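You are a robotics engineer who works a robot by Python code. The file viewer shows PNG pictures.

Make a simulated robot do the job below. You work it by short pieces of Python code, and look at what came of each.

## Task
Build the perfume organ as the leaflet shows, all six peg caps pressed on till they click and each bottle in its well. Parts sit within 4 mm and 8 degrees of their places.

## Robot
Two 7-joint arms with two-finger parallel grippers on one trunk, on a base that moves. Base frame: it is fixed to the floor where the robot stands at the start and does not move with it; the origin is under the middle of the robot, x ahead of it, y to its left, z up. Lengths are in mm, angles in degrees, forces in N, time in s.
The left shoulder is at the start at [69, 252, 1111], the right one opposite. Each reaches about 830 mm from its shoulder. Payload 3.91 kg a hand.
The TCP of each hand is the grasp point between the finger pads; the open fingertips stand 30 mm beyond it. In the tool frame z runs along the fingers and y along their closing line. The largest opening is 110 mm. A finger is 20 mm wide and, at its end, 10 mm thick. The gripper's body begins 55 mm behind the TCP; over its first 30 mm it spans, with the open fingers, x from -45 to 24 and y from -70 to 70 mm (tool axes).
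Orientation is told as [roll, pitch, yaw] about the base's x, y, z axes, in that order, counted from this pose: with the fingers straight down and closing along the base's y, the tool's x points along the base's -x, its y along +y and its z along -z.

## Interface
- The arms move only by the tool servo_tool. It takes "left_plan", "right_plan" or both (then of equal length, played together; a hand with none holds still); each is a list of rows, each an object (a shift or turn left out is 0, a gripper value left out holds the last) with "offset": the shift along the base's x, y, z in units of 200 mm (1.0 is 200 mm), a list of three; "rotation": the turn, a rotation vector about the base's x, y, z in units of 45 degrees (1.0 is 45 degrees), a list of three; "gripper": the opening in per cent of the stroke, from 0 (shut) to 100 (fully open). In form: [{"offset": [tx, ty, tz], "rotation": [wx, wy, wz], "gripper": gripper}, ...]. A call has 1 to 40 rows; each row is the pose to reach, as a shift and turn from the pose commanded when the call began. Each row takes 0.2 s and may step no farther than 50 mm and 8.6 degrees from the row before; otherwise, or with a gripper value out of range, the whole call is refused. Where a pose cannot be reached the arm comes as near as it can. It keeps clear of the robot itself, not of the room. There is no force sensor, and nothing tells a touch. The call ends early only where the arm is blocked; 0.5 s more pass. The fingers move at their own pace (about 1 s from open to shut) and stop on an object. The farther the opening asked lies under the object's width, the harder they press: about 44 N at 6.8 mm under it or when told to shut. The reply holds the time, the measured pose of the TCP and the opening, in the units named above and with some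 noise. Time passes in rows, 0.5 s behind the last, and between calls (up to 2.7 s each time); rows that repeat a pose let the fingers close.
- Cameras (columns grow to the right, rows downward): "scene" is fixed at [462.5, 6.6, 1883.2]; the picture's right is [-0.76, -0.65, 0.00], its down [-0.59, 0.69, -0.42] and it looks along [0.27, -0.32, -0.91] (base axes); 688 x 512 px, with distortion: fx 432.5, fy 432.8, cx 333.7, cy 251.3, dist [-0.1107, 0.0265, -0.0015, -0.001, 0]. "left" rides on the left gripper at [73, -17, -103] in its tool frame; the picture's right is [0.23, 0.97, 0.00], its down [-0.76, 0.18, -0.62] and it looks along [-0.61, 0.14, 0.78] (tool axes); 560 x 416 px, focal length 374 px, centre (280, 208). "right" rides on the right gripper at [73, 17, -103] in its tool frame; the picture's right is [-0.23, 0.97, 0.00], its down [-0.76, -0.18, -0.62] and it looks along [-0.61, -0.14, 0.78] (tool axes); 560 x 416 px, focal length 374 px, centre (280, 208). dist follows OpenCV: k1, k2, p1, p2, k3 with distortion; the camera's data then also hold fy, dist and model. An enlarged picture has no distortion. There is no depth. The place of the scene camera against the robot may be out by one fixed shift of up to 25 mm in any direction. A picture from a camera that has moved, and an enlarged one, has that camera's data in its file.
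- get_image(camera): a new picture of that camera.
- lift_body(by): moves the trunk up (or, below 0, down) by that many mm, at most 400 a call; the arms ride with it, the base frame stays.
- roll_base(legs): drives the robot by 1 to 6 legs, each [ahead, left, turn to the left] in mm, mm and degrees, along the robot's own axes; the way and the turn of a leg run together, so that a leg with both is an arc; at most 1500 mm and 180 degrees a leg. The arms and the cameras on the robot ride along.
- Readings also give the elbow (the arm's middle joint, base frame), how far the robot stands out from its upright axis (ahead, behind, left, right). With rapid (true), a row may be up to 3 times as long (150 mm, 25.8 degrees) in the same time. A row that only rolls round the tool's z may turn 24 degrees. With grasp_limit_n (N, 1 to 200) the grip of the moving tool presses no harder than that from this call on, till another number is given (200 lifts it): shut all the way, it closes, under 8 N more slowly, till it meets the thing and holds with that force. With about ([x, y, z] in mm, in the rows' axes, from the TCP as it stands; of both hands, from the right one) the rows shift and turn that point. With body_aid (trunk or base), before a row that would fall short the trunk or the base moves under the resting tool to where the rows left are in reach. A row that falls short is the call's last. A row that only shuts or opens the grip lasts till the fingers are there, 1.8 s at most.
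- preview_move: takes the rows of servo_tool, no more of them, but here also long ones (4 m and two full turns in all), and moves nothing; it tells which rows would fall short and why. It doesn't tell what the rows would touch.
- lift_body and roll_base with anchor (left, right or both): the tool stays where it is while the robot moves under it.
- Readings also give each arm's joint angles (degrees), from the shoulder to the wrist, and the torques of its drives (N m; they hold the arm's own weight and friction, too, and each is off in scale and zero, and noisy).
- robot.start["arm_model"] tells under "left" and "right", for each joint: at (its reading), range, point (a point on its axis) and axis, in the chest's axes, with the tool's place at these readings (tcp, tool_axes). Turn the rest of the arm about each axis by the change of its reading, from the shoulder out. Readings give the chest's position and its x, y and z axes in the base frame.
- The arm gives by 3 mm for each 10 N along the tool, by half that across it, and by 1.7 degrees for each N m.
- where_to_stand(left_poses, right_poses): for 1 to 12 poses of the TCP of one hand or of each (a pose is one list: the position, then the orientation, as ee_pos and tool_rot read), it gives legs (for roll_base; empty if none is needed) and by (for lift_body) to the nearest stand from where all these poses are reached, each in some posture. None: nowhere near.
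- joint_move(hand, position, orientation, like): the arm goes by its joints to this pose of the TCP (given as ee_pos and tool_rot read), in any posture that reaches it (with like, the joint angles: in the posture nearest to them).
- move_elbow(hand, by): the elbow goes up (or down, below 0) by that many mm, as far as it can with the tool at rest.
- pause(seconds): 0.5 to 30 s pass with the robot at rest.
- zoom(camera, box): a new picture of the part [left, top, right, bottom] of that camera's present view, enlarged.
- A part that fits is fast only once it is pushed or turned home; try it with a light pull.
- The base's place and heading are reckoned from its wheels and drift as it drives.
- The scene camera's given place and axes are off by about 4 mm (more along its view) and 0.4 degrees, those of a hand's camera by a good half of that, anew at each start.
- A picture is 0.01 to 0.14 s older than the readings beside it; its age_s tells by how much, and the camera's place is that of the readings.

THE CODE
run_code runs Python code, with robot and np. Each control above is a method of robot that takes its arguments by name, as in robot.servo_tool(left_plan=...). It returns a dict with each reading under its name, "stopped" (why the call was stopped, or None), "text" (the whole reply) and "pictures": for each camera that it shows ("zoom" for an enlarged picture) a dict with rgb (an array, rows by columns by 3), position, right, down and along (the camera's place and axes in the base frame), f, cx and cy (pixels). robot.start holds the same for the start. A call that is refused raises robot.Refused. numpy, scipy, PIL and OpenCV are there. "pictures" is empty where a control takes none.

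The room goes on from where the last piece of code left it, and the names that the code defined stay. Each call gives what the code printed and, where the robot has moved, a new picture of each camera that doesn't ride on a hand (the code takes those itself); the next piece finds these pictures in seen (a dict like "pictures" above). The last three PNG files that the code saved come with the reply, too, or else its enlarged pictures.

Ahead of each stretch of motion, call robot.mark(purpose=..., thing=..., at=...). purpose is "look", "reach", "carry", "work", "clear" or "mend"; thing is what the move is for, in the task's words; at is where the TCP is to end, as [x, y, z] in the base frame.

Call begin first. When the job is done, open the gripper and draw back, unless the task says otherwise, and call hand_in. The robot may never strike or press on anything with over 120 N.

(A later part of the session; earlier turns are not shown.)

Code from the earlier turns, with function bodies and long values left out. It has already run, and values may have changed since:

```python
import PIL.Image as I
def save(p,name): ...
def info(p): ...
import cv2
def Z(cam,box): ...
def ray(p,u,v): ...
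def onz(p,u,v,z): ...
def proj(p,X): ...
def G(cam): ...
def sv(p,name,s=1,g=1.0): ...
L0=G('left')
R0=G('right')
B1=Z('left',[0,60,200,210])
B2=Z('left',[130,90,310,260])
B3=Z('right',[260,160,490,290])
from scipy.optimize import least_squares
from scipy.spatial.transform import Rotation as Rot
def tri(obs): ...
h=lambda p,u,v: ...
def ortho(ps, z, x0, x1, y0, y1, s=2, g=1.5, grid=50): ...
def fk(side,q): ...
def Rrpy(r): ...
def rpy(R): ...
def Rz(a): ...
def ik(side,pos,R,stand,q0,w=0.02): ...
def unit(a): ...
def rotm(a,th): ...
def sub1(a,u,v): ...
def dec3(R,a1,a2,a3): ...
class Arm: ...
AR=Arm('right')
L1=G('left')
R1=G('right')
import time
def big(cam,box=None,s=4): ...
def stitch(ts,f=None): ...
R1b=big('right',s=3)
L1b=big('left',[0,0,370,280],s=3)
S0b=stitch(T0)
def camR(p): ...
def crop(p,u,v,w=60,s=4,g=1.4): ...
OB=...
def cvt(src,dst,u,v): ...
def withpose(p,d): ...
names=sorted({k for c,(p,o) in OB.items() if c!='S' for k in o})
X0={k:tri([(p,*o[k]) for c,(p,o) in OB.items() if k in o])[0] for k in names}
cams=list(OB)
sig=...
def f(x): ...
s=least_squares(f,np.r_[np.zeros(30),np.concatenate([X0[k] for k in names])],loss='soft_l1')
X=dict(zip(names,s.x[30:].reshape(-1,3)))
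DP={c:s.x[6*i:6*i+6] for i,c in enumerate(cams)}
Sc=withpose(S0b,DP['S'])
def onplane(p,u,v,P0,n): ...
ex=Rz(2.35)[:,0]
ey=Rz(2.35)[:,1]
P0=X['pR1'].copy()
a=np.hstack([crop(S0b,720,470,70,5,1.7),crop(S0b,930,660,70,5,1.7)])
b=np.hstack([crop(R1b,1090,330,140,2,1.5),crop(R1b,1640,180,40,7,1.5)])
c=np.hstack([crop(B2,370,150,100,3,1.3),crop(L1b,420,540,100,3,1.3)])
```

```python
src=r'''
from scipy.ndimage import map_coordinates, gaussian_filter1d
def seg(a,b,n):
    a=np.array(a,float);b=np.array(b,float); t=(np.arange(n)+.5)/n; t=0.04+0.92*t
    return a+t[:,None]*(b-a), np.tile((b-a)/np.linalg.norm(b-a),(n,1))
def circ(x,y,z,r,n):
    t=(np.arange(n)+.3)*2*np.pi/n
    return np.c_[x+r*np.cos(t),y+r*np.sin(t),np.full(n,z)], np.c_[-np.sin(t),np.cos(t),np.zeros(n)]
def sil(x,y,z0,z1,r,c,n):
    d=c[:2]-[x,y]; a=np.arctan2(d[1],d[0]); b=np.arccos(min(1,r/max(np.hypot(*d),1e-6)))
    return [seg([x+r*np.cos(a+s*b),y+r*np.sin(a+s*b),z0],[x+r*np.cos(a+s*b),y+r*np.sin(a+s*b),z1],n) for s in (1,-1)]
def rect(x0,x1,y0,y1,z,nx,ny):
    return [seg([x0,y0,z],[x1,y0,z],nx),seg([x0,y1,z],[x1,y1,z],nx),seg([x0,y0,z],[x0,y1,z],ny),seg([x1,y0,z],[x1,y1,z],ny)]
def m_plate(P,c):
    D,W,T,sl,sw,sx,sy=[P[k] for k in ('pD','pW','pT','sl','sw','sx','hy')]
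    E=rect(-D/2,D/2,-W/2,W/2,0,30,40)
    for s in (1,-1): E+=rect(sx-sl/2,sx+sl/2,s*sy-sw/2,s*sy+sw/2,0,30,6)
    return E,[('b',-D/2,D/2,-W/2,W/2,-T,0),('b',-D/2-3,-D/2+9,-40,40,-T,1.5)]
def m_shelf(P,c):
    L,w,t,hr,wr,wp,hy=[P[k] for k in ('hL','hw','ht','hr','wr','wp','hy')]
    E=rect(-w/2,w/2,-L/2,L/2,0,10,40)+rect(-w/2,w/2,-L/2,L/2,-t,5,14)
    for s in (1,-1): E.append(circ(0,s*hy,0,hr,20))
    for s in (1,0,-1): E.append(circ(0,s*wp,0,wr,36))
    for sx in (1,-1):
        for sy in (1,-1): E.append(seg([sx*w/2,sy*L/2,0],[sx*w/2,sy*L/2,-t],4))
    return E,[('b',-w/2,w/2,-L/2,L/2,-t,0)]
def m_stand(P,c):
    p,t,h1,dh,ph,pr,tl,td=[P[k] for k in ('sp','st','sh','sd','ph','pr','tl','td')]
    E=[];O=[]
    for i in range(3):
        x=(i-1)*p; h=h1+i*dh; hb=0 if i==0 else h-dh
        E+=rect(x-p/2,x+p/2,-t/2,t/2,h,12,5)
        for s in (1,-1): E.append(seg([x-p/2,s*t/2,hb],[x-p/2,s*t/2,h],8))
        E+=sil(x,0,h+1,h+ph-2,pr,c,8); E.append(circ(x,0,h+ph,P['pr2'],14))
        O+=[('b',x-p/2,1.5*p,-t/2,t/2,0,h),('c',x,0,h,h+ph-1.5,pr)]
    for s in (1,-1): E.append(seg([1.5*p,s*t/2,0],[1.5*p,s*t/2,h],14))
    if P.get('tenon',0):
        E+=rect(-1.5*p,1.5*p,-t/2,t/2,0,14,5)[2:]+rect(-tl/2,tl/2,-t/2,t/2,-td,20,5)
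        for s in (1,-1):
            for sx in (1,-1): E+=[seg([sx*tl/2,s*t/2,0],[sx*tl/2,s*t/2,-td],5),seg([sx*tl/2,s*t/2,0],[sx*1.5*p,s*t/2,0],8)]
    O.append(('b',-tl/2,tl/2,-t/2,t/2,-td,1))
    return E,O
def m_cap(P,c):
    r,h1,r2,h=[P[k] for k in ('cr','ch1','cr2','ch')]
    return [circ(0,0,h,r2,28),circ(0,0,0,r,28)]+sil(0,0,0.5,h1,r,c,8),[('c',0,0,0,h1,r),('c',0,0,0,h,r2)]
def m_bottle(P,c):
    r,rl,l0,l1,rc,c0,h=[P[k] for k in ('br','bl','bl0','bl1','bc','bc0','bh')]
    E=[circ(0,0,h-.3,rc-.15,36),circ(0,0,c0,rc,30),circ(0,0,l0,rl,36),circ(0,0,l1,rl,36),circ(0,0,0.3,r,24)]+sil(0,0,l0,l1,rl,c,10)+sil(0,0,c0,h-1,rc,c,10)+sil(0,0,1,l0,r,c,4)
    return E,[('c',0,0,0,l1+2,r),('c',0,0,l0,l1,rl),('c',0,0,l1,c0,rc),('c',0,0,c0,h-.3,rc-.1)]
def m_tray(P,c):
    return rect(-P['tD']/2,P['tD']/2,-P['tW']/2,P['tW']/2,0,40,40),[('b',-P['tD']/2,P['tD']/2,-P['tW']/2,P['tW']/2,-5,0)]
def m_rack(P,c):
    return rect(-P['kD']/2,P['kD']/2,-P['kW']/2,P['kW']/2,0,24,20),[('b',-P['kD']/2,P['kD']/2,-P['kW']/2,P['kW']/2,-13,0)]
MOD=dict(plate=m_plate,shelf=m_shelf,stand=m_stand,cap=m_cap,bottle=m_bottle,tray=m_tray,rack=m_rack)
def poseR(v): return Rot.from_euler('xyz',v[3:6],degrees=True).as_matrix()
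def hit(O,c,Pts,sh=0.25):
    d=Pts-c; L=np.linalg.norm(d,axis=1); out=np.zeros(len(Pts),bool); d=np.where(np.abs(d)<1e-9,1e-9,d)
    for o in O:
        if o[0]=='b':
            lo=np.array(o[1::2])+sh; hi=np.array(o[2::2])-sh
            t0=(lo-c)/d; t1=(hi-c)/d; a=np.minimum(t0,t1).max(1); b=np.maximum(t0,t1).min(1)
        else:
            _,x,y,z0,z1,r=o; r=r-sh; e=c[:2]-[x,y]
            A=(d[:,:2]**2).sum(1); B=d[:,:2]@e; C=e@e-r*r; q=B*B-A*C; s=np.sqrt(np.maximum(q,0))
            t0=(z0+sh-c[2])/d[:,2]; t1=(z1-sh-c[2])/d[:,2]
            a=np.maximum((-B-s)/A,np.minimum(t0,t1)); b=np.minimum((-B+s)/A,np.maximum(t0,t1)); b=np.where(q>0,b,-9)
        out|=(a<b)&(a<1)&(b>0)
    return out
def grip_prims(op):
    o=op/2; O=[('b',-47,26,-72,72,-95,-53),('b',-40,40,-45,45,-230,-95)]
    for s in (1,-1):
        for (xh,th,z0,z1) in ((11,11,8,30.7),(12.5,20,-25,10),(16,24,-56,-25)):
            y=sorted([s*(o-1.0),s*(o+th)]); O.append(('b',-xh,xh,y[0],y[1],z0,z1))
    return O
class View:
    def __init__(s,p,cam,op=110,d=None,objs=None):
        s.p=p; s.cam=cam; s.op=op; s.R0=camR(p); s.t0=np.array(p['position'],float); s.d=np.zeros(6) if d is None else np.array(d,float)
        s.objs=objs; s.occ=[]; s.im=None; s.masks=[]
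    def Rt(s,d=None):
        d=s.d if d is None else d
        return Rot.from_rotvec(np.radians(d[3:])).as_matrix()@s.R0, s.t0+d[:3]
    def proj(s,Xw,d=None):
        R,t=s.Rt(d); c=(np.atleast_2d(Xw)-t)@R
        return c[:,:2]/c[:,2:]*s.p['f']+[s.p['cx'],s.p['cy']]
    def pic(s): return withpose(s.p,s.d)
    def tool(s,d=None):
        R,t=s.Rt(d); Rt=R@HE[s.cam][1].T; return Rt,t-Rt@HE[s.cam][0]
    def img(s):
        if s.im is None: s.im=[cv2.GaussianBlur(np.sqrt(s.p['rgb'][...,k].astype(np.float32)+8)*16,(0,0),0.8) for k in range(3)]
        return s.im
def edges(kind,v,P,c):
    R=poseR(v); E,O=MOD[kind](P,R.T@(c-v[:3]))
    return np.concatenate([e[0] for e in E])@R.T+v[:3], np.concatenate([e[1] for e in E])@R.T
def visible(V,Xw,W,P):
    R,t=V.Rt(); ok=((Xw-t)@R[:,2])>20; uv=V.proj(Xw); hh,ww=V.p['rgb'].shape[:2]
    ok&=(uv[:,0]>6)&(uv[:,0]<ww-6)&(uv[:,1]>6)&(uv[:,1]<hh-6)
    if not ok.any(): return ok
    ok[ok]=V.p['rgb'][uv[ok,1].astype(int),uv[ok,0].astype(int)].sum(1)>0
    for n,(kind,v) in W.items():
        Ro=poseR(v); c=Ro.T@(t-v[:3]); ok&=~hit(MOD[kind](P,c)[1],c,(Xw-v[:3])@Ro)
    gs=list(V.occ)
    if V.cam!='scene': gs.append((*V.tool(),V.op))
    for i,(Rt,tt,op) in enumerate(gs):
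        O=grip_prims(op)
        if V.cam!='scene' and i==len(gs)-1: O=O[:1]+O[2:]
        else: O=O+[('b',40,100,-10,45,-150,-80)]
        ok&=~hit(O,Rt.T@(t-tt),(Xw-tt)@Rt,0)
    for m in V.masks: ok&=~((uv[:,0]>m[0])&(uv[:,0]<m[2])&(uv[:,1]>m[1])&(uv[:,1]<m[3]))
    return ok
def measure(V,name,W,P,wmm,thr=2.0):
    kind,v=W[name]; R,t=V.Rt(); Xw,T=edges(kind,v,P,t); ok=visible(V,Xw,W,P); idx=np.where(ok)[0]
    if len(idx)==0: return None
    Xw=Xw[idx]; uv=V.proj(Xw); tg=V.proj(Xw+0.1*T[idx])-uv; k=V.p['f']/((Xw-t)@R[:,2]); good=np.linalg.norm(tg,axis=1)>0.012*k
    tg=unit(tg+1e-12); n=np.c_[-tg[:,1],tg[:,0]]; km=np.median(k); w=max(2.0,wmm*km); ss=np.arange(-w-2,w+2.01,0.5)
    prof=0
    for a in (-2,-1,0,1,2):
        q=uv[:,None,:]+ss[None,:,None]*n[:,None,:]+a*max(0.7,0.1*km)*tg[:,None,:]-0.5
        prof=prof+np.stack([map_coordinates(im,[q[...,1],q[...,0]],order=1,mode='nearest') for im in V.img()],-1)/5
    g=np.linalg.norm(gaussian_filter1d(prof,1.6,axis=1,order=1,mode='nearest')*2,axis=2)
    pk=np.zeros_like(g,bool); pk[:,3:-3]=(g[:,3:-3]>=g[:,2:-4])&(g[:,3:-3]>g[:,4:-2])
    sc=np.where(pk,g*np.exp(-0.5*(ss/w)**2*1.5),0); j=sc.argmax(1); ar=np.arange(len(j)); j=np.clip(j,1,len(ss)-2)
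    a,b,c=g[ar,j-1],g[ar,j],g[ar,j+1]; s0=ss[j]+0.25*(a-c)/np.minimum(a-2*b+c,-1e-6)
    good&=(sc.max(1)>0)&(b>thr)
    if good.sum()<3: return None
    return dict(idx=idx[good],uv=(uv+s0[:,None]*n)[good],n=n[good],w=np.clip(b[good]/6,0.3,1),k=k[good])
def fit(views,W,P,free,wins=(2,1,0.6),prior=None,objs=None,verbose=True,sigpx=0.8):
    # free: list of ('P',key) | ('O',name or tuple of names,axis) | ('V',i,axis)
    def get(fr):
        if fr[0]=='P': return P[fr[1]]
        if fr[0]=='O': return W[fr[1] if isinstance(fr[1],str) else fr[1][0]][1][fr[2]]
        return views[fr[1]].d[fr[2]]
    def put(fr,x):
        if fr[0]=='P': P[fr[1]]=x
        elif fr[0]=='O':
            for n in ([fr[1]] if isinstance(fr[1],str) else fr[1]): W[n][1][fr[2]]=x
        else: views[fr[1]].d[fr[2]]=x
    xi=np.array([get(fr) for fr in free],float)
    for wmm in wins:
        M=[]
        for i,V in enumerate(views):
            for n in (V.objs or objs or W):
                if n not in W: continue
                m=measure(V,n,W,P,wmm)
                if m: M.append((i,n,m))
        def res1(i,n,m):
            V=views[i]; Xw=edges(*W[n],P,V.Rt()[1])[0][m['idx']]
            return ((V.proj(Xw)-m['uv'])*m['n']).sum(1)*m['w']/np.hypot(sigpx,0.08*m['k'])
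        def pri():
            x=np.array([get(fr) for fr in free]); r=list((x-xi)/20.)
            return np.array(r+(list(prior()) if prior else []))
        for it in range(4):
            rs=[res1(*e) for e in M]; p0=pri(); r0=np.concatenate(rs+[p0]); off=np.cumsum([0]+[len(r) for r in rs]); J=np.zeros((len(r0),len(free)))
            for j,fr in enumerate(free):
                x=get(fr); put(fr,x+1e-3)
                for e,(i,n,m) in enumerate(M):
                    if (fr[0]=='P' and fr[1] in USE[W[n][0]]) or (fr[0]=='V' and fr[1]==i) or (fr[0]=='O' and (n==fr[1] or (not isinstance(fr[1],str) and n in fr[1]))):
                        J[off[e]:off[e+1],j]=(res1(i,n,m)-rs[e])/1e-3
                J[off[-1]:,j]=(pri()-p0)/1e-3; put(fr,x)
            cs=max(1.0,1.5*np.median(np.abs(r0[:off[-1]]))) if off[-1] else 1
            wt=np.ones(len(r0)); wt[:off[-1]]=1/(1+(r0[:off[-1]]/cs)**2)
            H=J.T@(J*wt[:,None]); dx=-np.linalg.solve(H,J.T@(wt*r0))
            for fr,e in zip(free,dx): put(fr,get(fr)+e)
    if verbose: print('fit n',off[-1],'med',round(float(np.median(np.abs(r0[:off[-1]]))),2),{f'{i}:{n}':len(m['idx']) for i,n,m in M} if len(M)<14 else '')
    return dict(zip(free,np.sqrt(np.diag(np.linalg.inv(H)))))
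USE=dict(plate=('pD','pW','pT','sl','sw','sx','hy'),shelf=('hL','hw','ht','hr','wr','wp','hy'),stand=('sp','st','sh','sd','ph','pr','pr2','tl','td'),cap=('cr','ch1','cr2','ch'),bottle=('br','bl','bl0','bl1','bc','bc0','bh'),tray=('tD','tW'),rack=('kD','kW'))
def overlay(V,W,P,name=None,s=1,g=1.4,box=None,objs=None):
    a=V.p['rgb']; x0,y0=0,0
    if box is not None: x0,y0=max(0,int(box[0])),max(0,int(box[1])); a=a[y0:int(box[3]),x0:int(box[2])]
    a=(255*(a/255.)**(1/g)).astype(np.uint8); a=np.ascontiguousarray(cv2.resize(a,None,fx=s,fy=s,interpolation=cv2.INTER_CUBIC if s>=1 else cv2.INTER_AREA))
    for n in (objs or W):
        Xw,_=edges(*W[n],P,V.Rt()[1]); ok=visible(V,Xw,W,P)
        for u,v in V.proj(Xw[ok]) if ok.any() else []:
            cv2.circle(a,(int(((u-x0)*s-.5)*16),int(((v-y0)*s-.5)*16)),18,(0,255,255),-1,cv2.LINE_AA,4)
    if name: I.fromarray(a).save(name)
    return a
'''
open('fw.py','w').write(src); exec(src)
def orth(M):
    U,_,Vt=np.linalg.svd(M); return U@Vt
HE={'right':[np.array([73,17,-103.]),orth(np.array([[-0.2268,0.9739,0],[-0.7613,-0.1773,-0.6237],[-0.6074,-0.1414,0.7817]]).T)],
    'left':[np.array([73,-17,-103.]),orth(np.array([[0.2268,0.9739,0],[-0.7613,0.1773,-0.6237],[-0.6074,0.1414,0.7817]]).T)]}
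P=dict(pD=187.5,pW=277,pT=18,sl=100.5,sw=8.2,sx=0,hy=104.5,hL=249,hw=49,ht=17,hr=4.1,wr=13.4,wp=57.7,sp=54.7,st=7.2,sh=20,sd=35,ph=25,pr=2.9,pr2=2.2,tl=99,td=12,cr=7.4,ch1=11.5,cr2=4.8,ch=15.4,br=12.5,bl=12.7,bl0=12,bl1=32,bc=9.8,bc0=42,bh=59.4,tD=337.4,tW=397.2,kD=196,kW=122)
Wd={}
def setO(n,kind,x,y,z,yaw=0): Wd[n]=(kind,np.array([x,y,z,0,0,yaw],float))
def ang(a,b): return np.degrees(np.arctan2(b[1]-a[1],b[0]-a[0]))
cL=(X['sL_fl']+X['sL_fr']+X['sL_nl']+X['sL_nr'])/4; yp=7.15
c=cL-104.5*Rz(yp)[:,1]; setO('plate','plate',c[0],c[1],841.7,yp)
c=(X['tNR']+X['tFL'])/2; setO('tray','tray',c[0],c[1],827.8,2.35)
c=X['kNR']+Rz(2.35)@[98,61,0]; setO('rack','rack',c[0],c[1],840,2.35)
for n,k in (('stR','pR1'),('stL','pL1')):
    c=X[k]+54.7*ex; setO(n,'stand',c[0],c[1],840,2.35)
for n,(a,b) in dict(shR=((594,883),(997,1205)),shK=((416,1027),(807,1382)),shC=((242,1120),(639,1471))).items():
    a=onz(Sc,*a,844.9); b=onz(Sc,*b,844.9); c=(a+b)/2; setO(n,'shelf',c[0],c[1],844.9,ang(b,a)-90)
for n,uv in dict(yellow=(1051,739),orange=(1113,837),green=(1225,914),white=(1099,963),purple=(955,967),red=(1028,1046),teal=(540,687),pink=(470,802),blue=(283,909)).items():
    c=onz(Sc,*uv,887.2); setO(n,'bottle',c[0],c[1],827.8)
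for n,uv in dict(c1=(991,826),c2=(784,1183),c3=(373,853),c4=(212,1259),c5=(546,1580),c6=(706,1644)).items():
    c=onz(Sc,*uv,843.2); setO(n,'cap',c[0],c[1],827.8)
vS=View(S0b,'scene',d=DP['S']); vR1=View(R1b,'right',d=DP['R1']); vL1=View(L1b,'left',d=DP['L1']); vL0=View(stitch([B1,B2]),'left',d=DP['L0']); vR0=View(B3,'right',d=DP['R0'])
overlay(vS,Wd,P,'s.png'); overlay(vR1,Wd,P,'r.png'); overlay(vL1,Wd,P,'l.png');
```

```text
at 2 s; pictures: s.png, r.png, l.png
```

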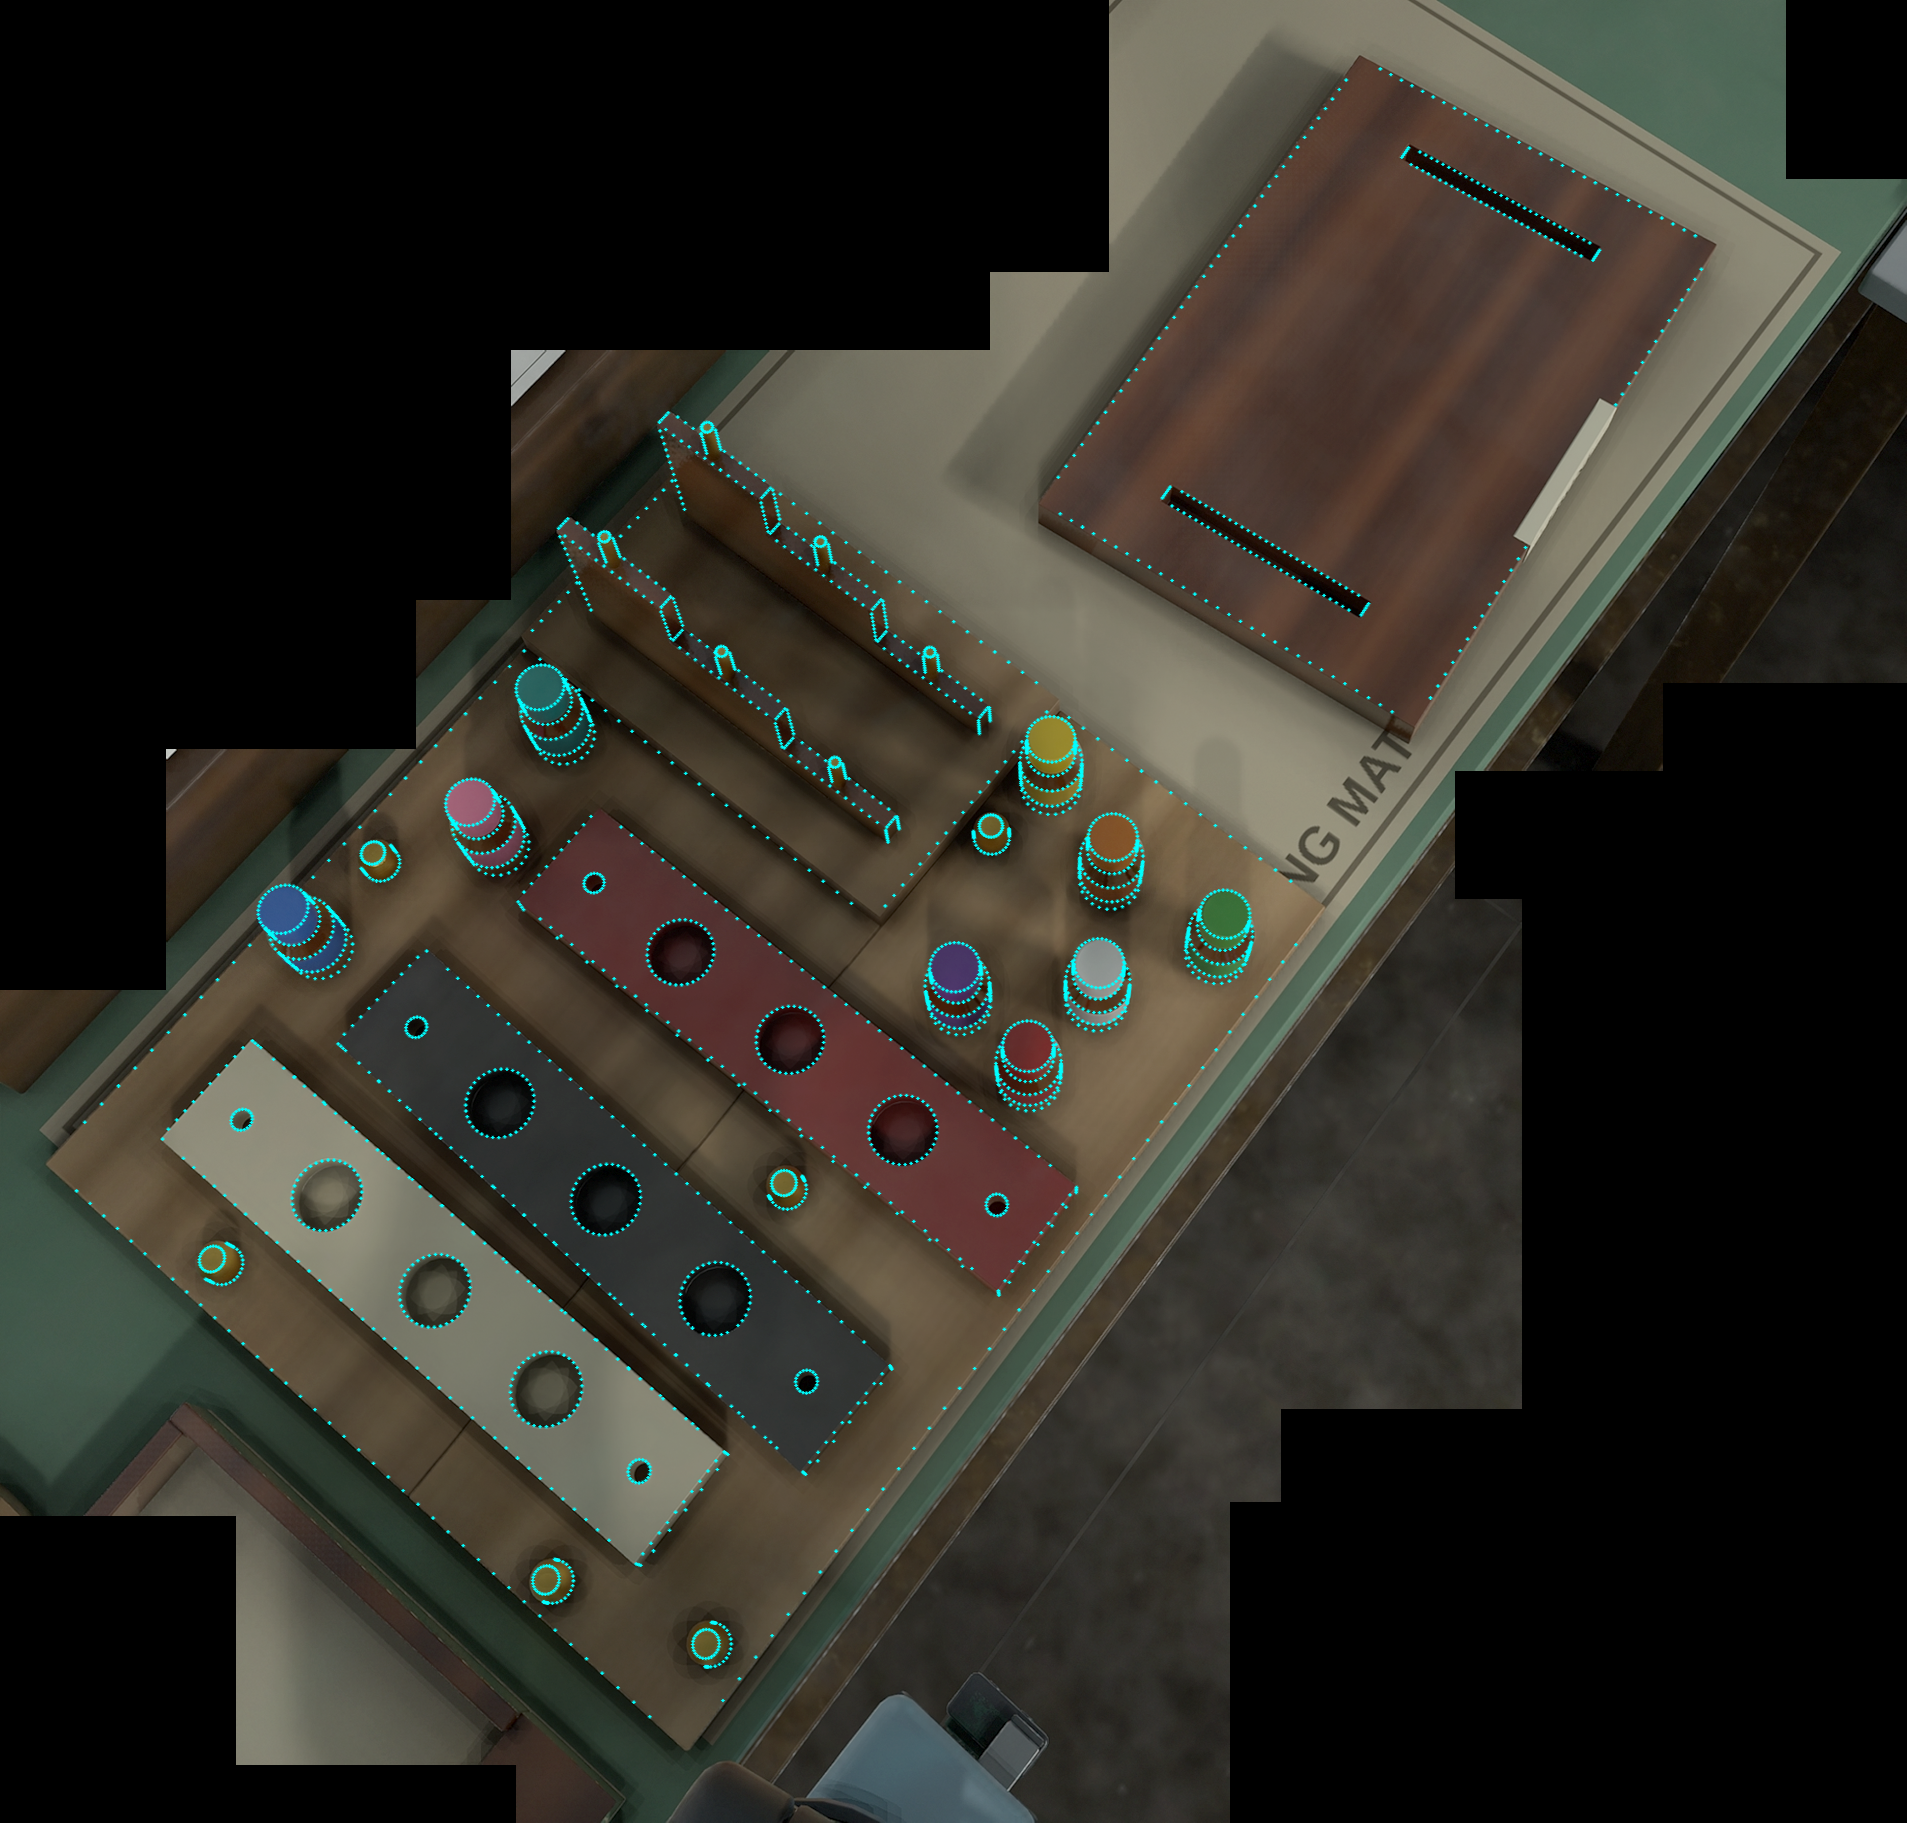

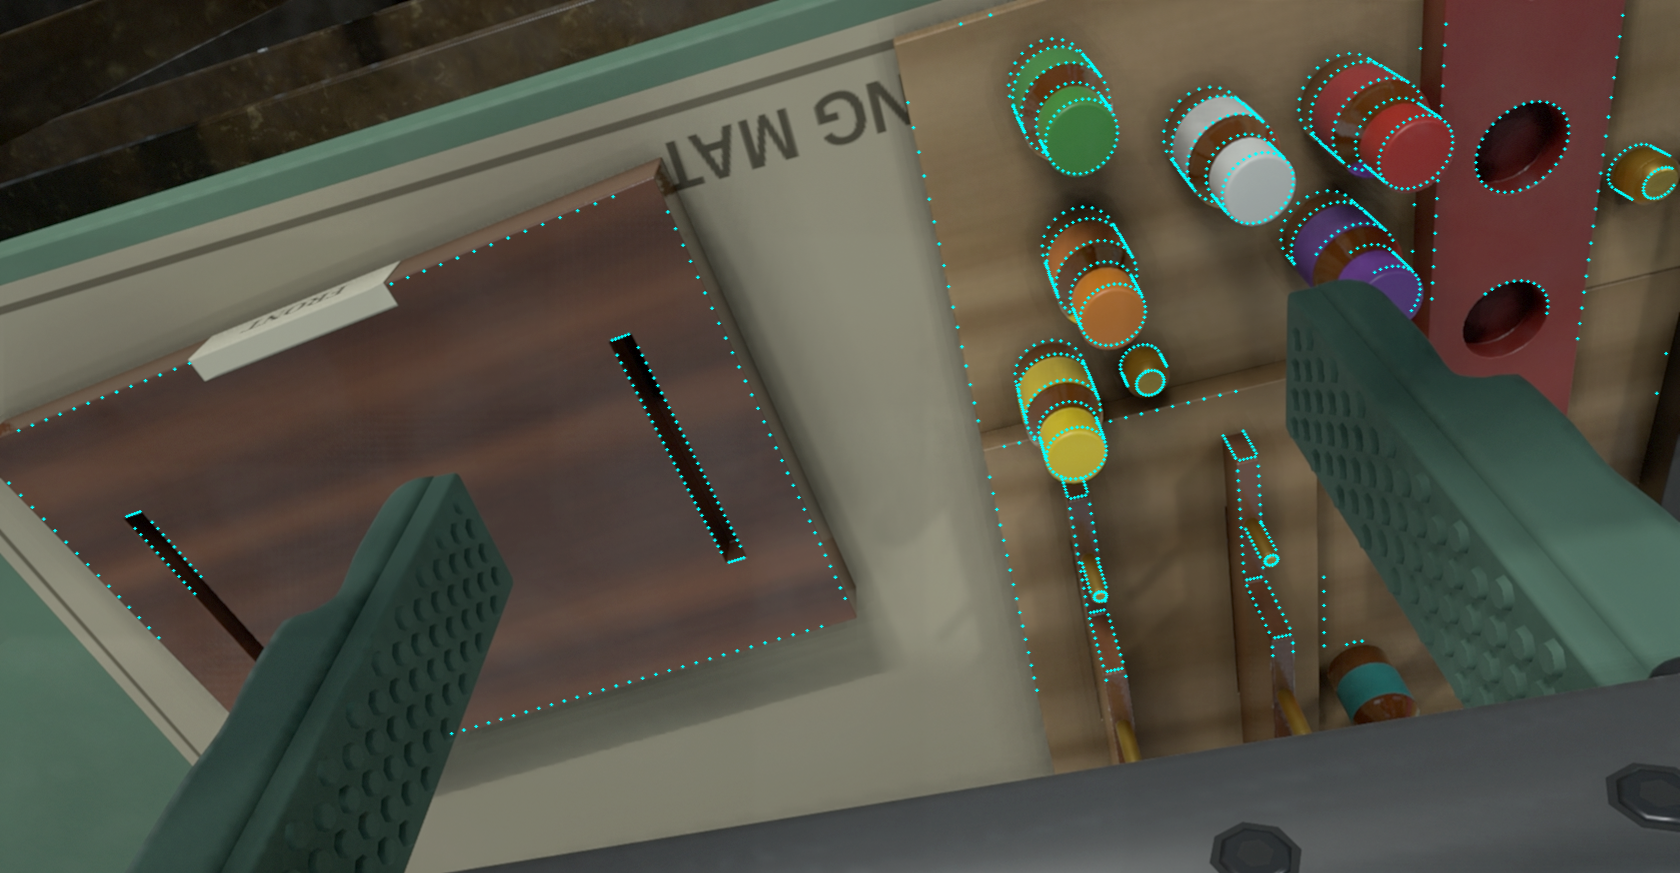

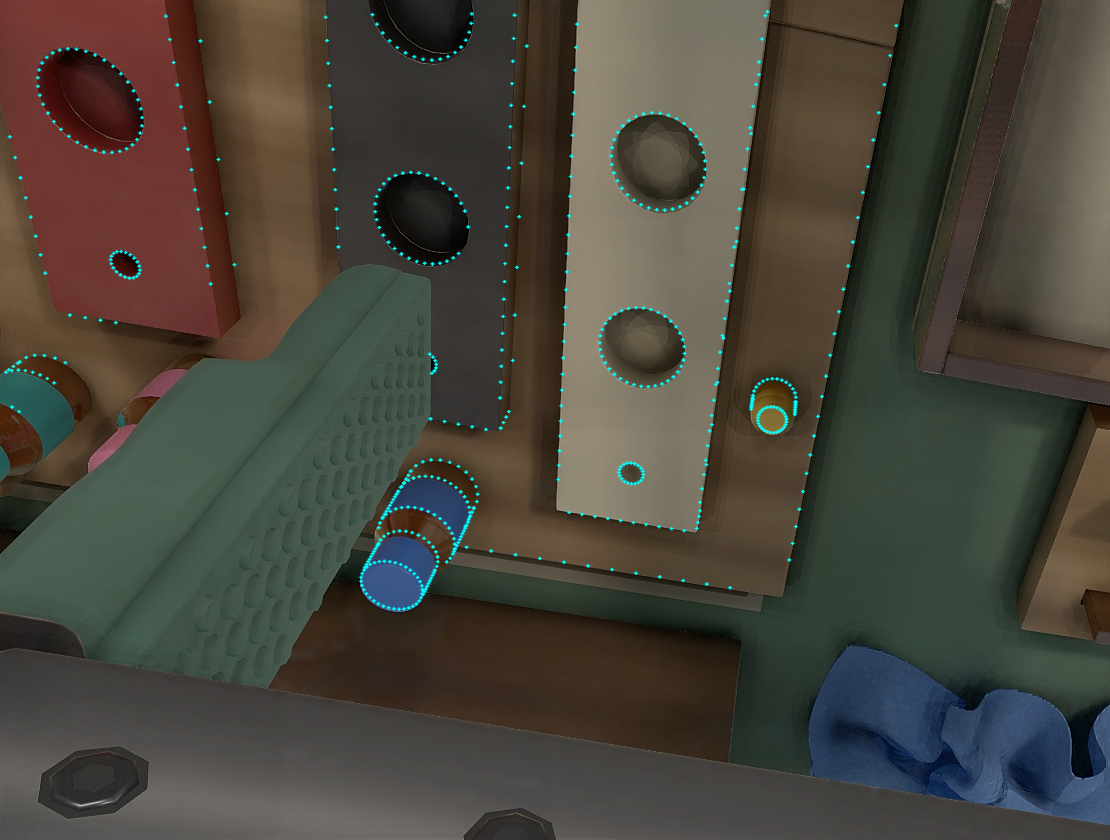

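```python
BOT=('yellow','orange','green','white','purple','red','teal','pink','blue'); CAPS=('c1','c2','c3','c4','c5','c6'); SH=('shK','shR','shC')
P.update(pD=188.5,pW=278.5,bl0=15,bl1=34,bc0=43.5,bc=9.5,br=12.2,bl=12.4,ht=16,cr=7,kW=119.5)
for n in BOT+CAPS: Wd[n][1][2]=828.5
views=[vS,vR1,vL1,vL0,vR0]; sg=[sig['S'],sig['R1'],sig['L1'],sig['L0'],sig['R0']]
def mkfree(views):
    fr=[('V',i,a) for i in range(len(views)) for a in range(6)]
    fr+=[('P',k) for k in P if k not in ('tl','td','pT','ch1','tenon','sh')]
    for n in Wd:
        fr+=[('O',n,0),('O',n,1)]
        if Wd[n][0] not in ('cap','bottle'): fr.append(('O',n,5))
    fr+=[('O','plate',2),('O','rack',2),('O','tray',2),('O',('stL','stR'),2),('O',SH,2),('O',BOT+CAPS,2)]
    return fr
def prior():
    r=np.concatenate([V.d/np.array(s) for V,s in zip(views,sg)]).tolist()
    zt=Wd['tray'][1][2]
    return r+[(Wd['red'][1][2]-zt)/0.1,(Wd['shK'][1][2]-P['ht']-zt)/0.1]
t=time.time()
sd=fit(views,Wd,P,mkfree(views),wins=(1.5,1.0,0.7),prior=prior)
print(time.time()-t)
print({k:round(v,2) for k,v in P.items()})
for n in Wd: print(n,Wd[n][1])
for V in views: print(V.d)
overlay(vR1,Wd,P,'r.png',s=2,box=[900,0,1680,760]); overlay(vL0,Wd,P,'l.png',s=2);
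```

```text
fit n 6304 med 0.31 
23.49534034729004
{'pD': np.float64(188.5), 'pW': np.float64(278.41), 'pT': 18, 'sl': np.float64(99.97), 'sw': np.float64(8.8), 'sx': np.float64(-0.3), 'hy': np.float64(104.44), 'hL': np.float64(248.44), 'hw': np.float64(49.79), 'ht': np.float64(14.93), 'hr': np.float64(4.1), 'wr': np.float64(13.54), 'wp': np.float64(57.69), 'sp': np.float64(54.84), 'st': np.float64(7.4), 'sh': 20, 'sd': np.float64(34.56), 'ph': np.float64(24.8), 'pr': np.float64(2.9), 'pr2': np.float64(2.13), 'tl': 99, 'td': 12, 'cr': np.float64(7.39), 'ch1': 11.5, 'cr2': np.float64(4.99), 'ch': np.float64(13.69), 'br': np.float64(12.79), 'bl': np.float64(13.15), 'bl0': np.float64(12.83), 'bl1': np.float64(32.26), 'bc': np.float64(9.79), 'bc0': np.float64(43.69), 'bh': np.float64(59.28), 'tD': np.float64(337.7), 'tW': np.float64(397.84), 'kD': np.float64(196.98), 'kW': np.float64(121.12)}
plate [ 690.33 -500.17  841.92    0.      0.      7.33]
tray [721.33 -87.64 828.94   0.     0.     2.33]
rack [ 796.27 -223.05  839.61    0.      0.      2.49]
stR [ 798.9  -253.93  839.37    0.      0.      2.36]
stL [ 796.48 -194.23  839.37    0.      0.      2.33]
shR [ 688.19 -107.77  843.76    0.      0.    -87.38]
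shK [700.61 -15.82 843.76   0.     0.   -89.52]
shC [726.17  50.84 843.76   0.     0.   -87.67]
yellow [ 681.39 -259.45  829.04    0.      0.      0.  ]
orange [ 636.61 -244.35  829.04    0.      0.      0.  ]
green [ 583.44 -248.77  829.04    0.      0.      0.  ]
white [ 608.04 -201.89  829.04    0.      0.      0.  ]
purple [ 649.65 -164.69  829.04    0.      0.      0.  ]
red [ 608.39 -160.1   829.04    0.      0.      0.  ]
teal [ 852.7  -142.    829.04    0.      0.      0.  ]
pink [839.23 -89.8  829.04   0.     0.     0.  ]
blue [862.96 -12.01 829.04   0.     0.     0.  ]
c1 [ 685.49 -226.23  829.04    0.      0.      0.  ]
c2 [652.36 -65.42 829.04   0.     0.     0.  ]
c3 [870.08 -52.85 829.04   0.     0.     0.  ]
c4 [799.93  98.39 829.04   0.     0.     0.  ]
c5 [621.33  95.09 829.04   0.     0.     0.  ]
c6 [563.11  72.73 829.04   0.     0.     0.  ]
[  4.93  -6.96 -18.58   0.05   0.17   0.05]
[-0.48  0.79  0.75  0.07 -0.17  0.02]
[ 1.15 -0.34 -1.5  -0.15 -0.15  0.07]
[-0.46 -0.37  0.   -0.31  0.16  0.06]
[-3.12 -0.58  1.05  0.07  0.11 -0.02]
at 2 s; pictures: r.png, l.png
```

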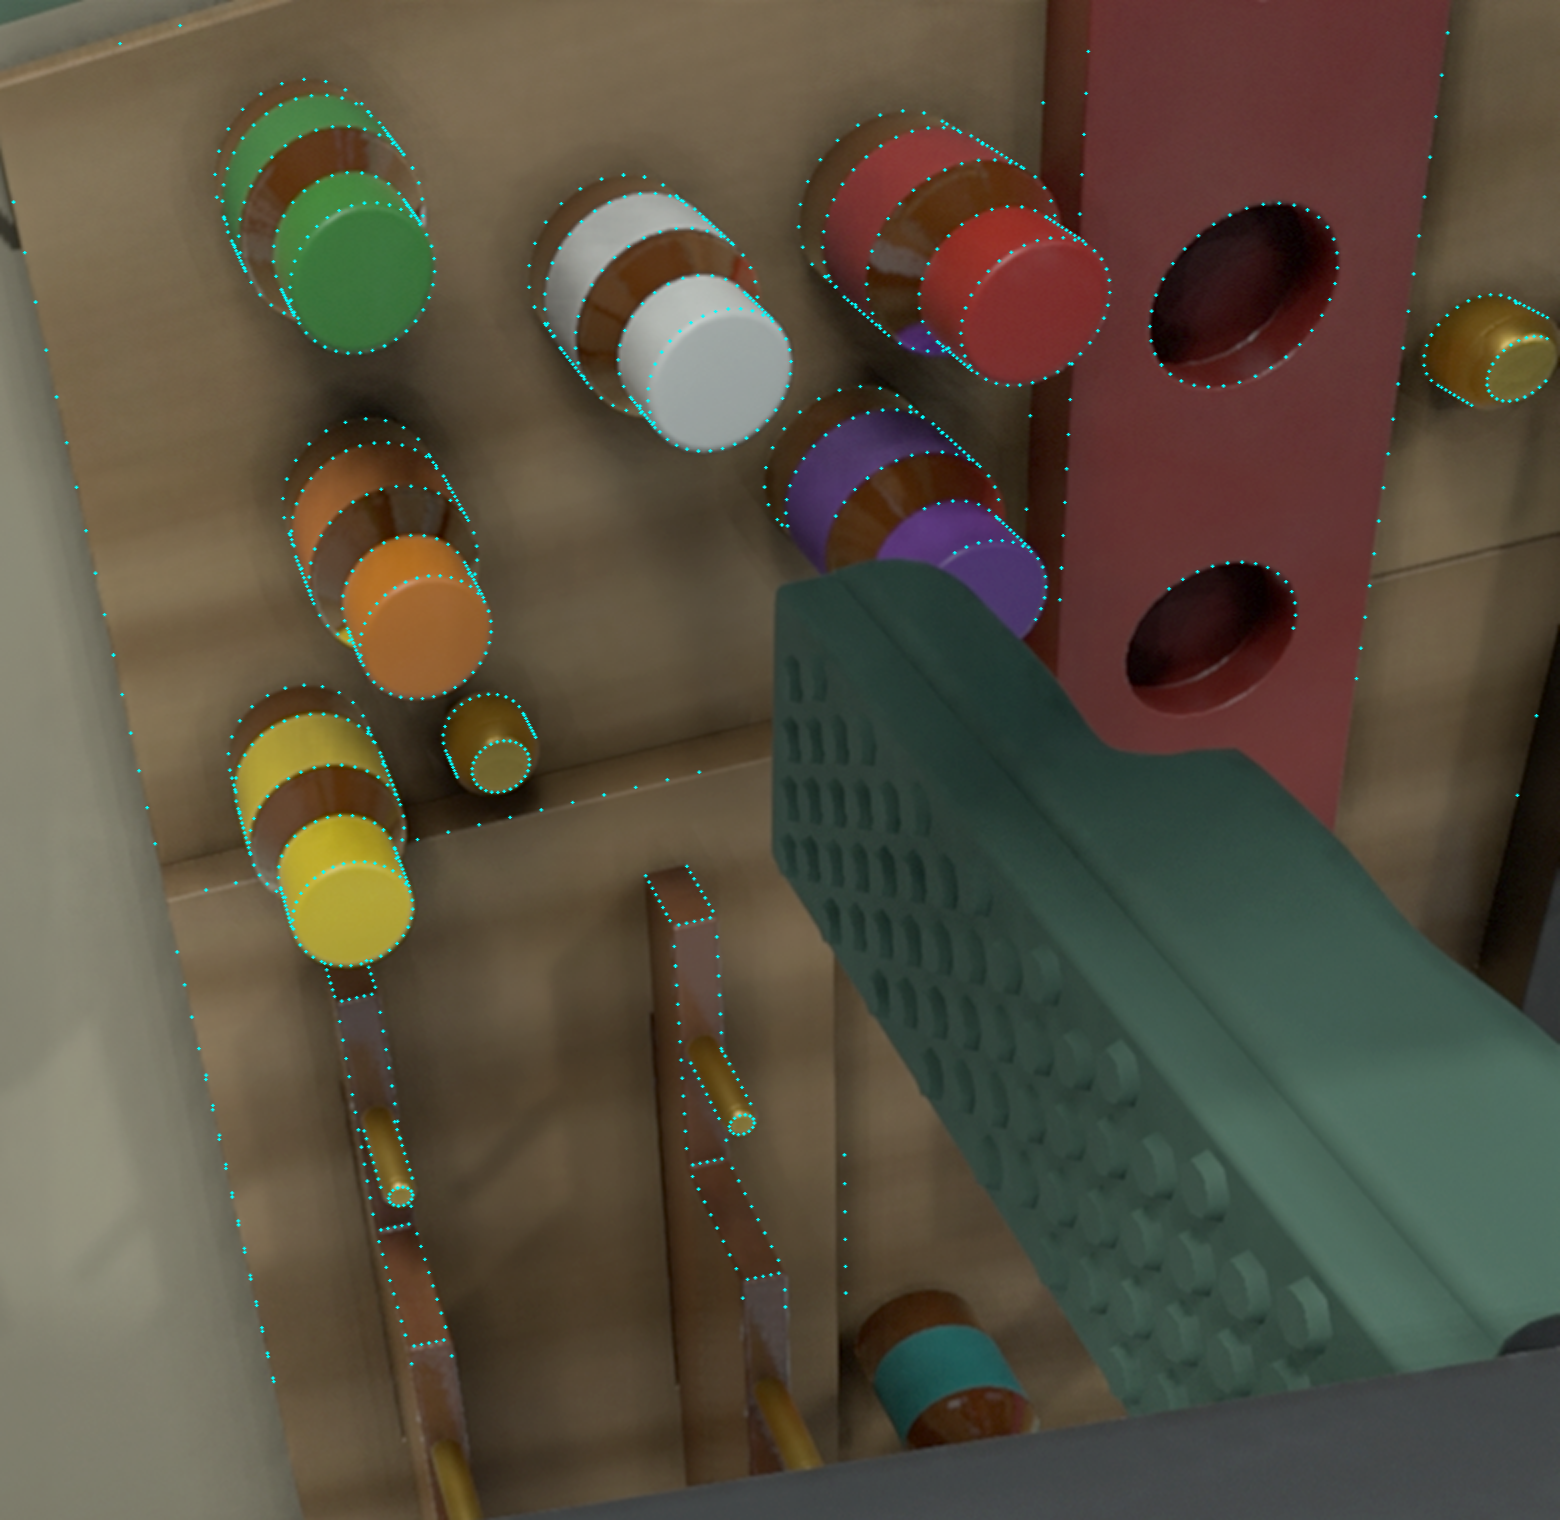

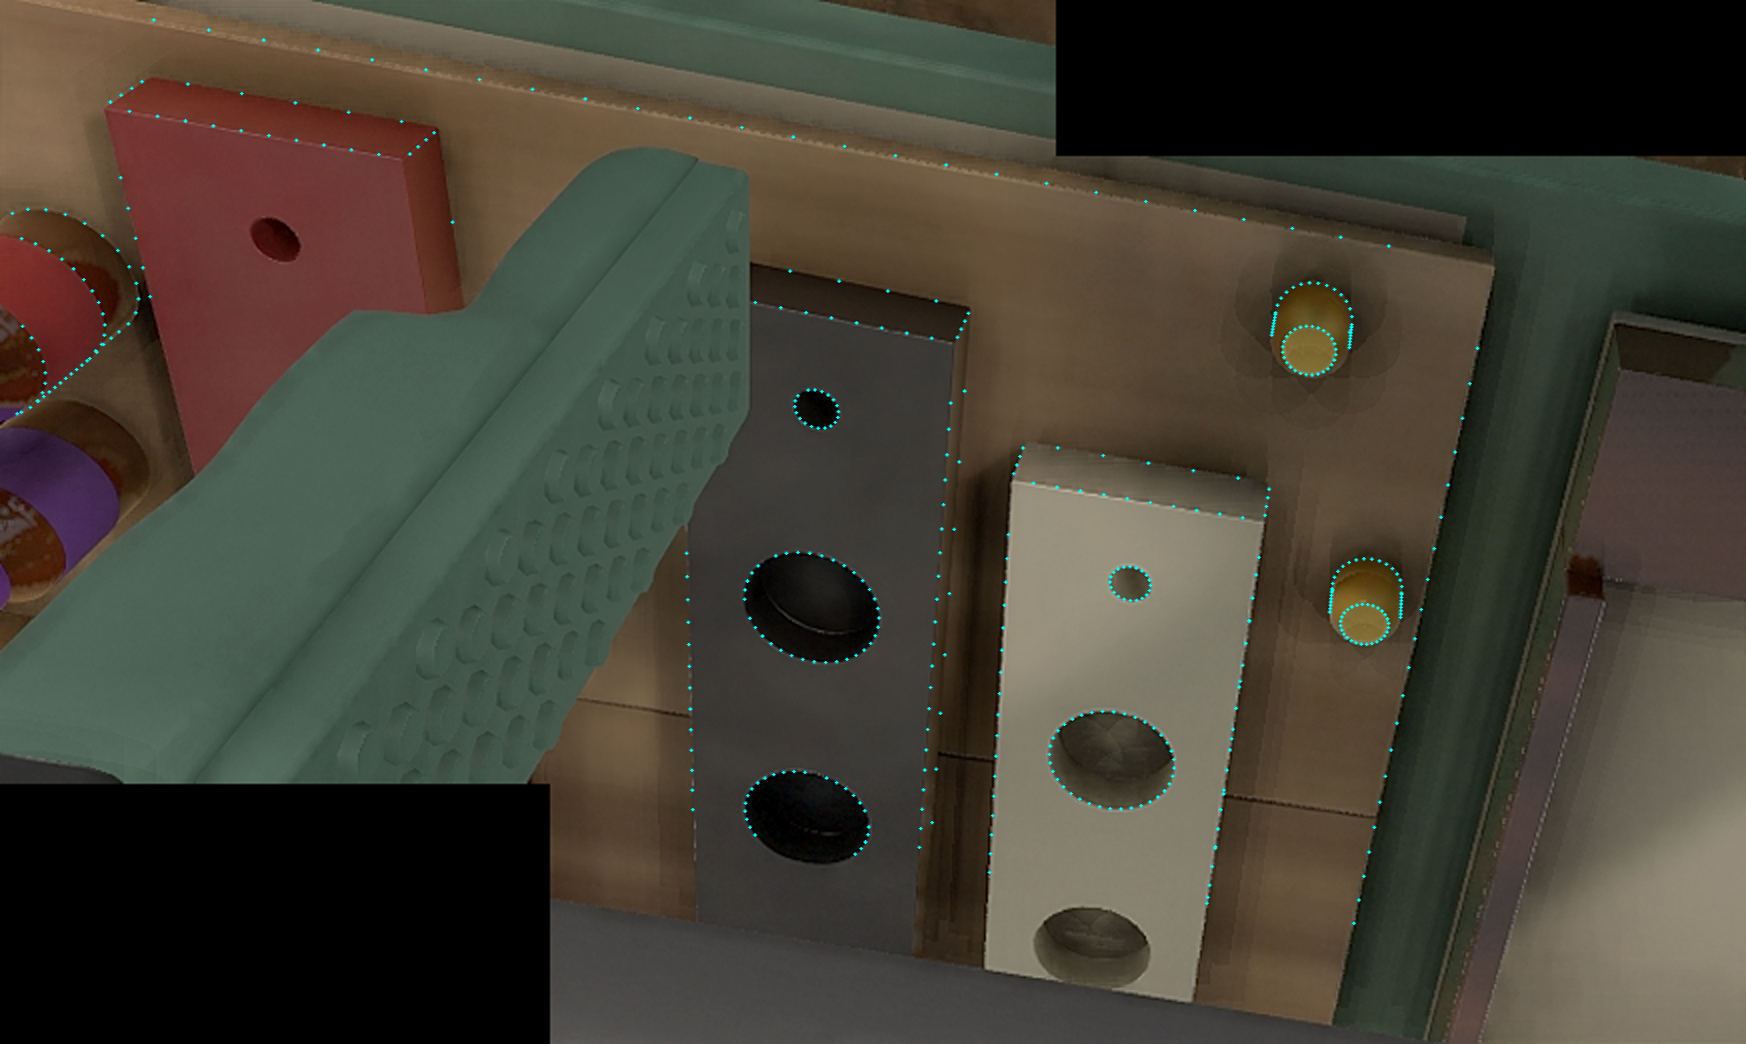

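```python
def tproj(V,Xt):
    c=(np.atleast_2d(Xt)-HE[V.cam][0])@HE[V.cam][1]
    return c[:,:2]/c[:,2:]*V.p['f']+[V.p['cx'],V.p['cy']]
def tray_(V,u,v):
    d=HE[V.cam][1]@np.array([(u-V.p['cx'])/V.p['f'],(v-V.p['cy'])/V.p['f'],1]); return HE[V.cam][0],d
for (u,v) in [(1288,294),(1288,431),(457,474),(512,581)]:
    o,d=tray_(vR1,u,v); print('R z=30',o+d*(30-o[2])/d[2])
for (u,v) in [(431,279),(431,420)]:
    o,d=tray_(vL1,u,v); print('L z=30',o+d*(30-o[2])/d[2])
vv=View(L1,'left')
for (u,v) in [(851/2,307/2),(808/2,381/2)]:
    o,d=tray_(vv,u,v); print('L z=30',o+d*(30-o[2])/d[2])
a=np.hstack([crop(R1b,1320,360,110,3,1.5),crop(R1b,460,540,110,3,1.5)]); I.fromarray(a).save('a.png')
CP1=np.array([274.8,15.6,1119.3]); 
ST=(223.3,15.5,0)
for Pp,yw in [((740,-250,1010),2.4),((799,-254,905),2.4),((704,-604,905),7.3),((677,-396,905),7.3),((583,-249,900),0),((583,-249,900),-45),((621,-403,920),7.3),((649,-611,920),7.3),((636,-507,900),-82.7)]:
    Q,E,M=AR.sols(Pp,Rrpy([0,0,yw]),ST); m=M.min(1); m=np.where((Q[:,1]<88)&(Q[:,5]>0)&(E[:,2]>1000),m,-90); i=m.argmax(); print(Pp,yw,m[i].round(),Q[i].round(),E[i].round())
```

```text
R z=30 [ 7.68 58.35 30.  ]
R z=30 [-11.84  58.65  30.  ]
R z=30 [  7.18 -52.23  30.  ]
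R z=30 [-11.52 -52.26  30.  ]
L z=30 [ 10.72 -53.66  30.  ]
L z=30 [ -8.96 -53.56  30.  ]
L z=30 [10.79 58.4  30.  ]
L z=30 [-8.44 57.83 30.  ]
(740, -250, 1010) 2.4 26.0 [ 144.   48. -109.  100.  -74.   87. -133.] [ 518. -464. 1206.]
(799, -254, 905) 2.4 32.0 [ 128.   42. -107.   87.  -82.   80. -140.] [ 556. -438. 1145.]
(704, -604, 905) 7.3 33.0 [133.  10. 111.  72.  69.  72.  96.] [ 608. -323. 1178.]
(677, -396, 905) 7.3 20.0 [ 127.   74. -102.  110.  -90.   85. -152.] [ 410. -549. 1120.]
(583, -249, 900) 0 7.0 [ 150.   60. -129.  137.  -88.   71. -109.] [ 460. -515. 1188.]
(583, -249, 900) -45 7.0 [ 150.   60. -129.  137.  -88.   71.  -64.] [ 460. -515. 1188.]
(621, -403, 920) 7.3 22.0 [ 115.   84.  -85.  121.  -90.   90. -150.] [ 358. -564. 1108.]
(649, -611, 920) 7.3 32.0 [136.   9. 109.  84.  70.  72.  86.] [ 604. -318. 1197.]
(636, -507, 900) -82.7 26.0 [ 65.  87. -38. 105. -93.  89. -80.] [ 333. -568. 1095.]
at 2 s; pictures: a.png
```

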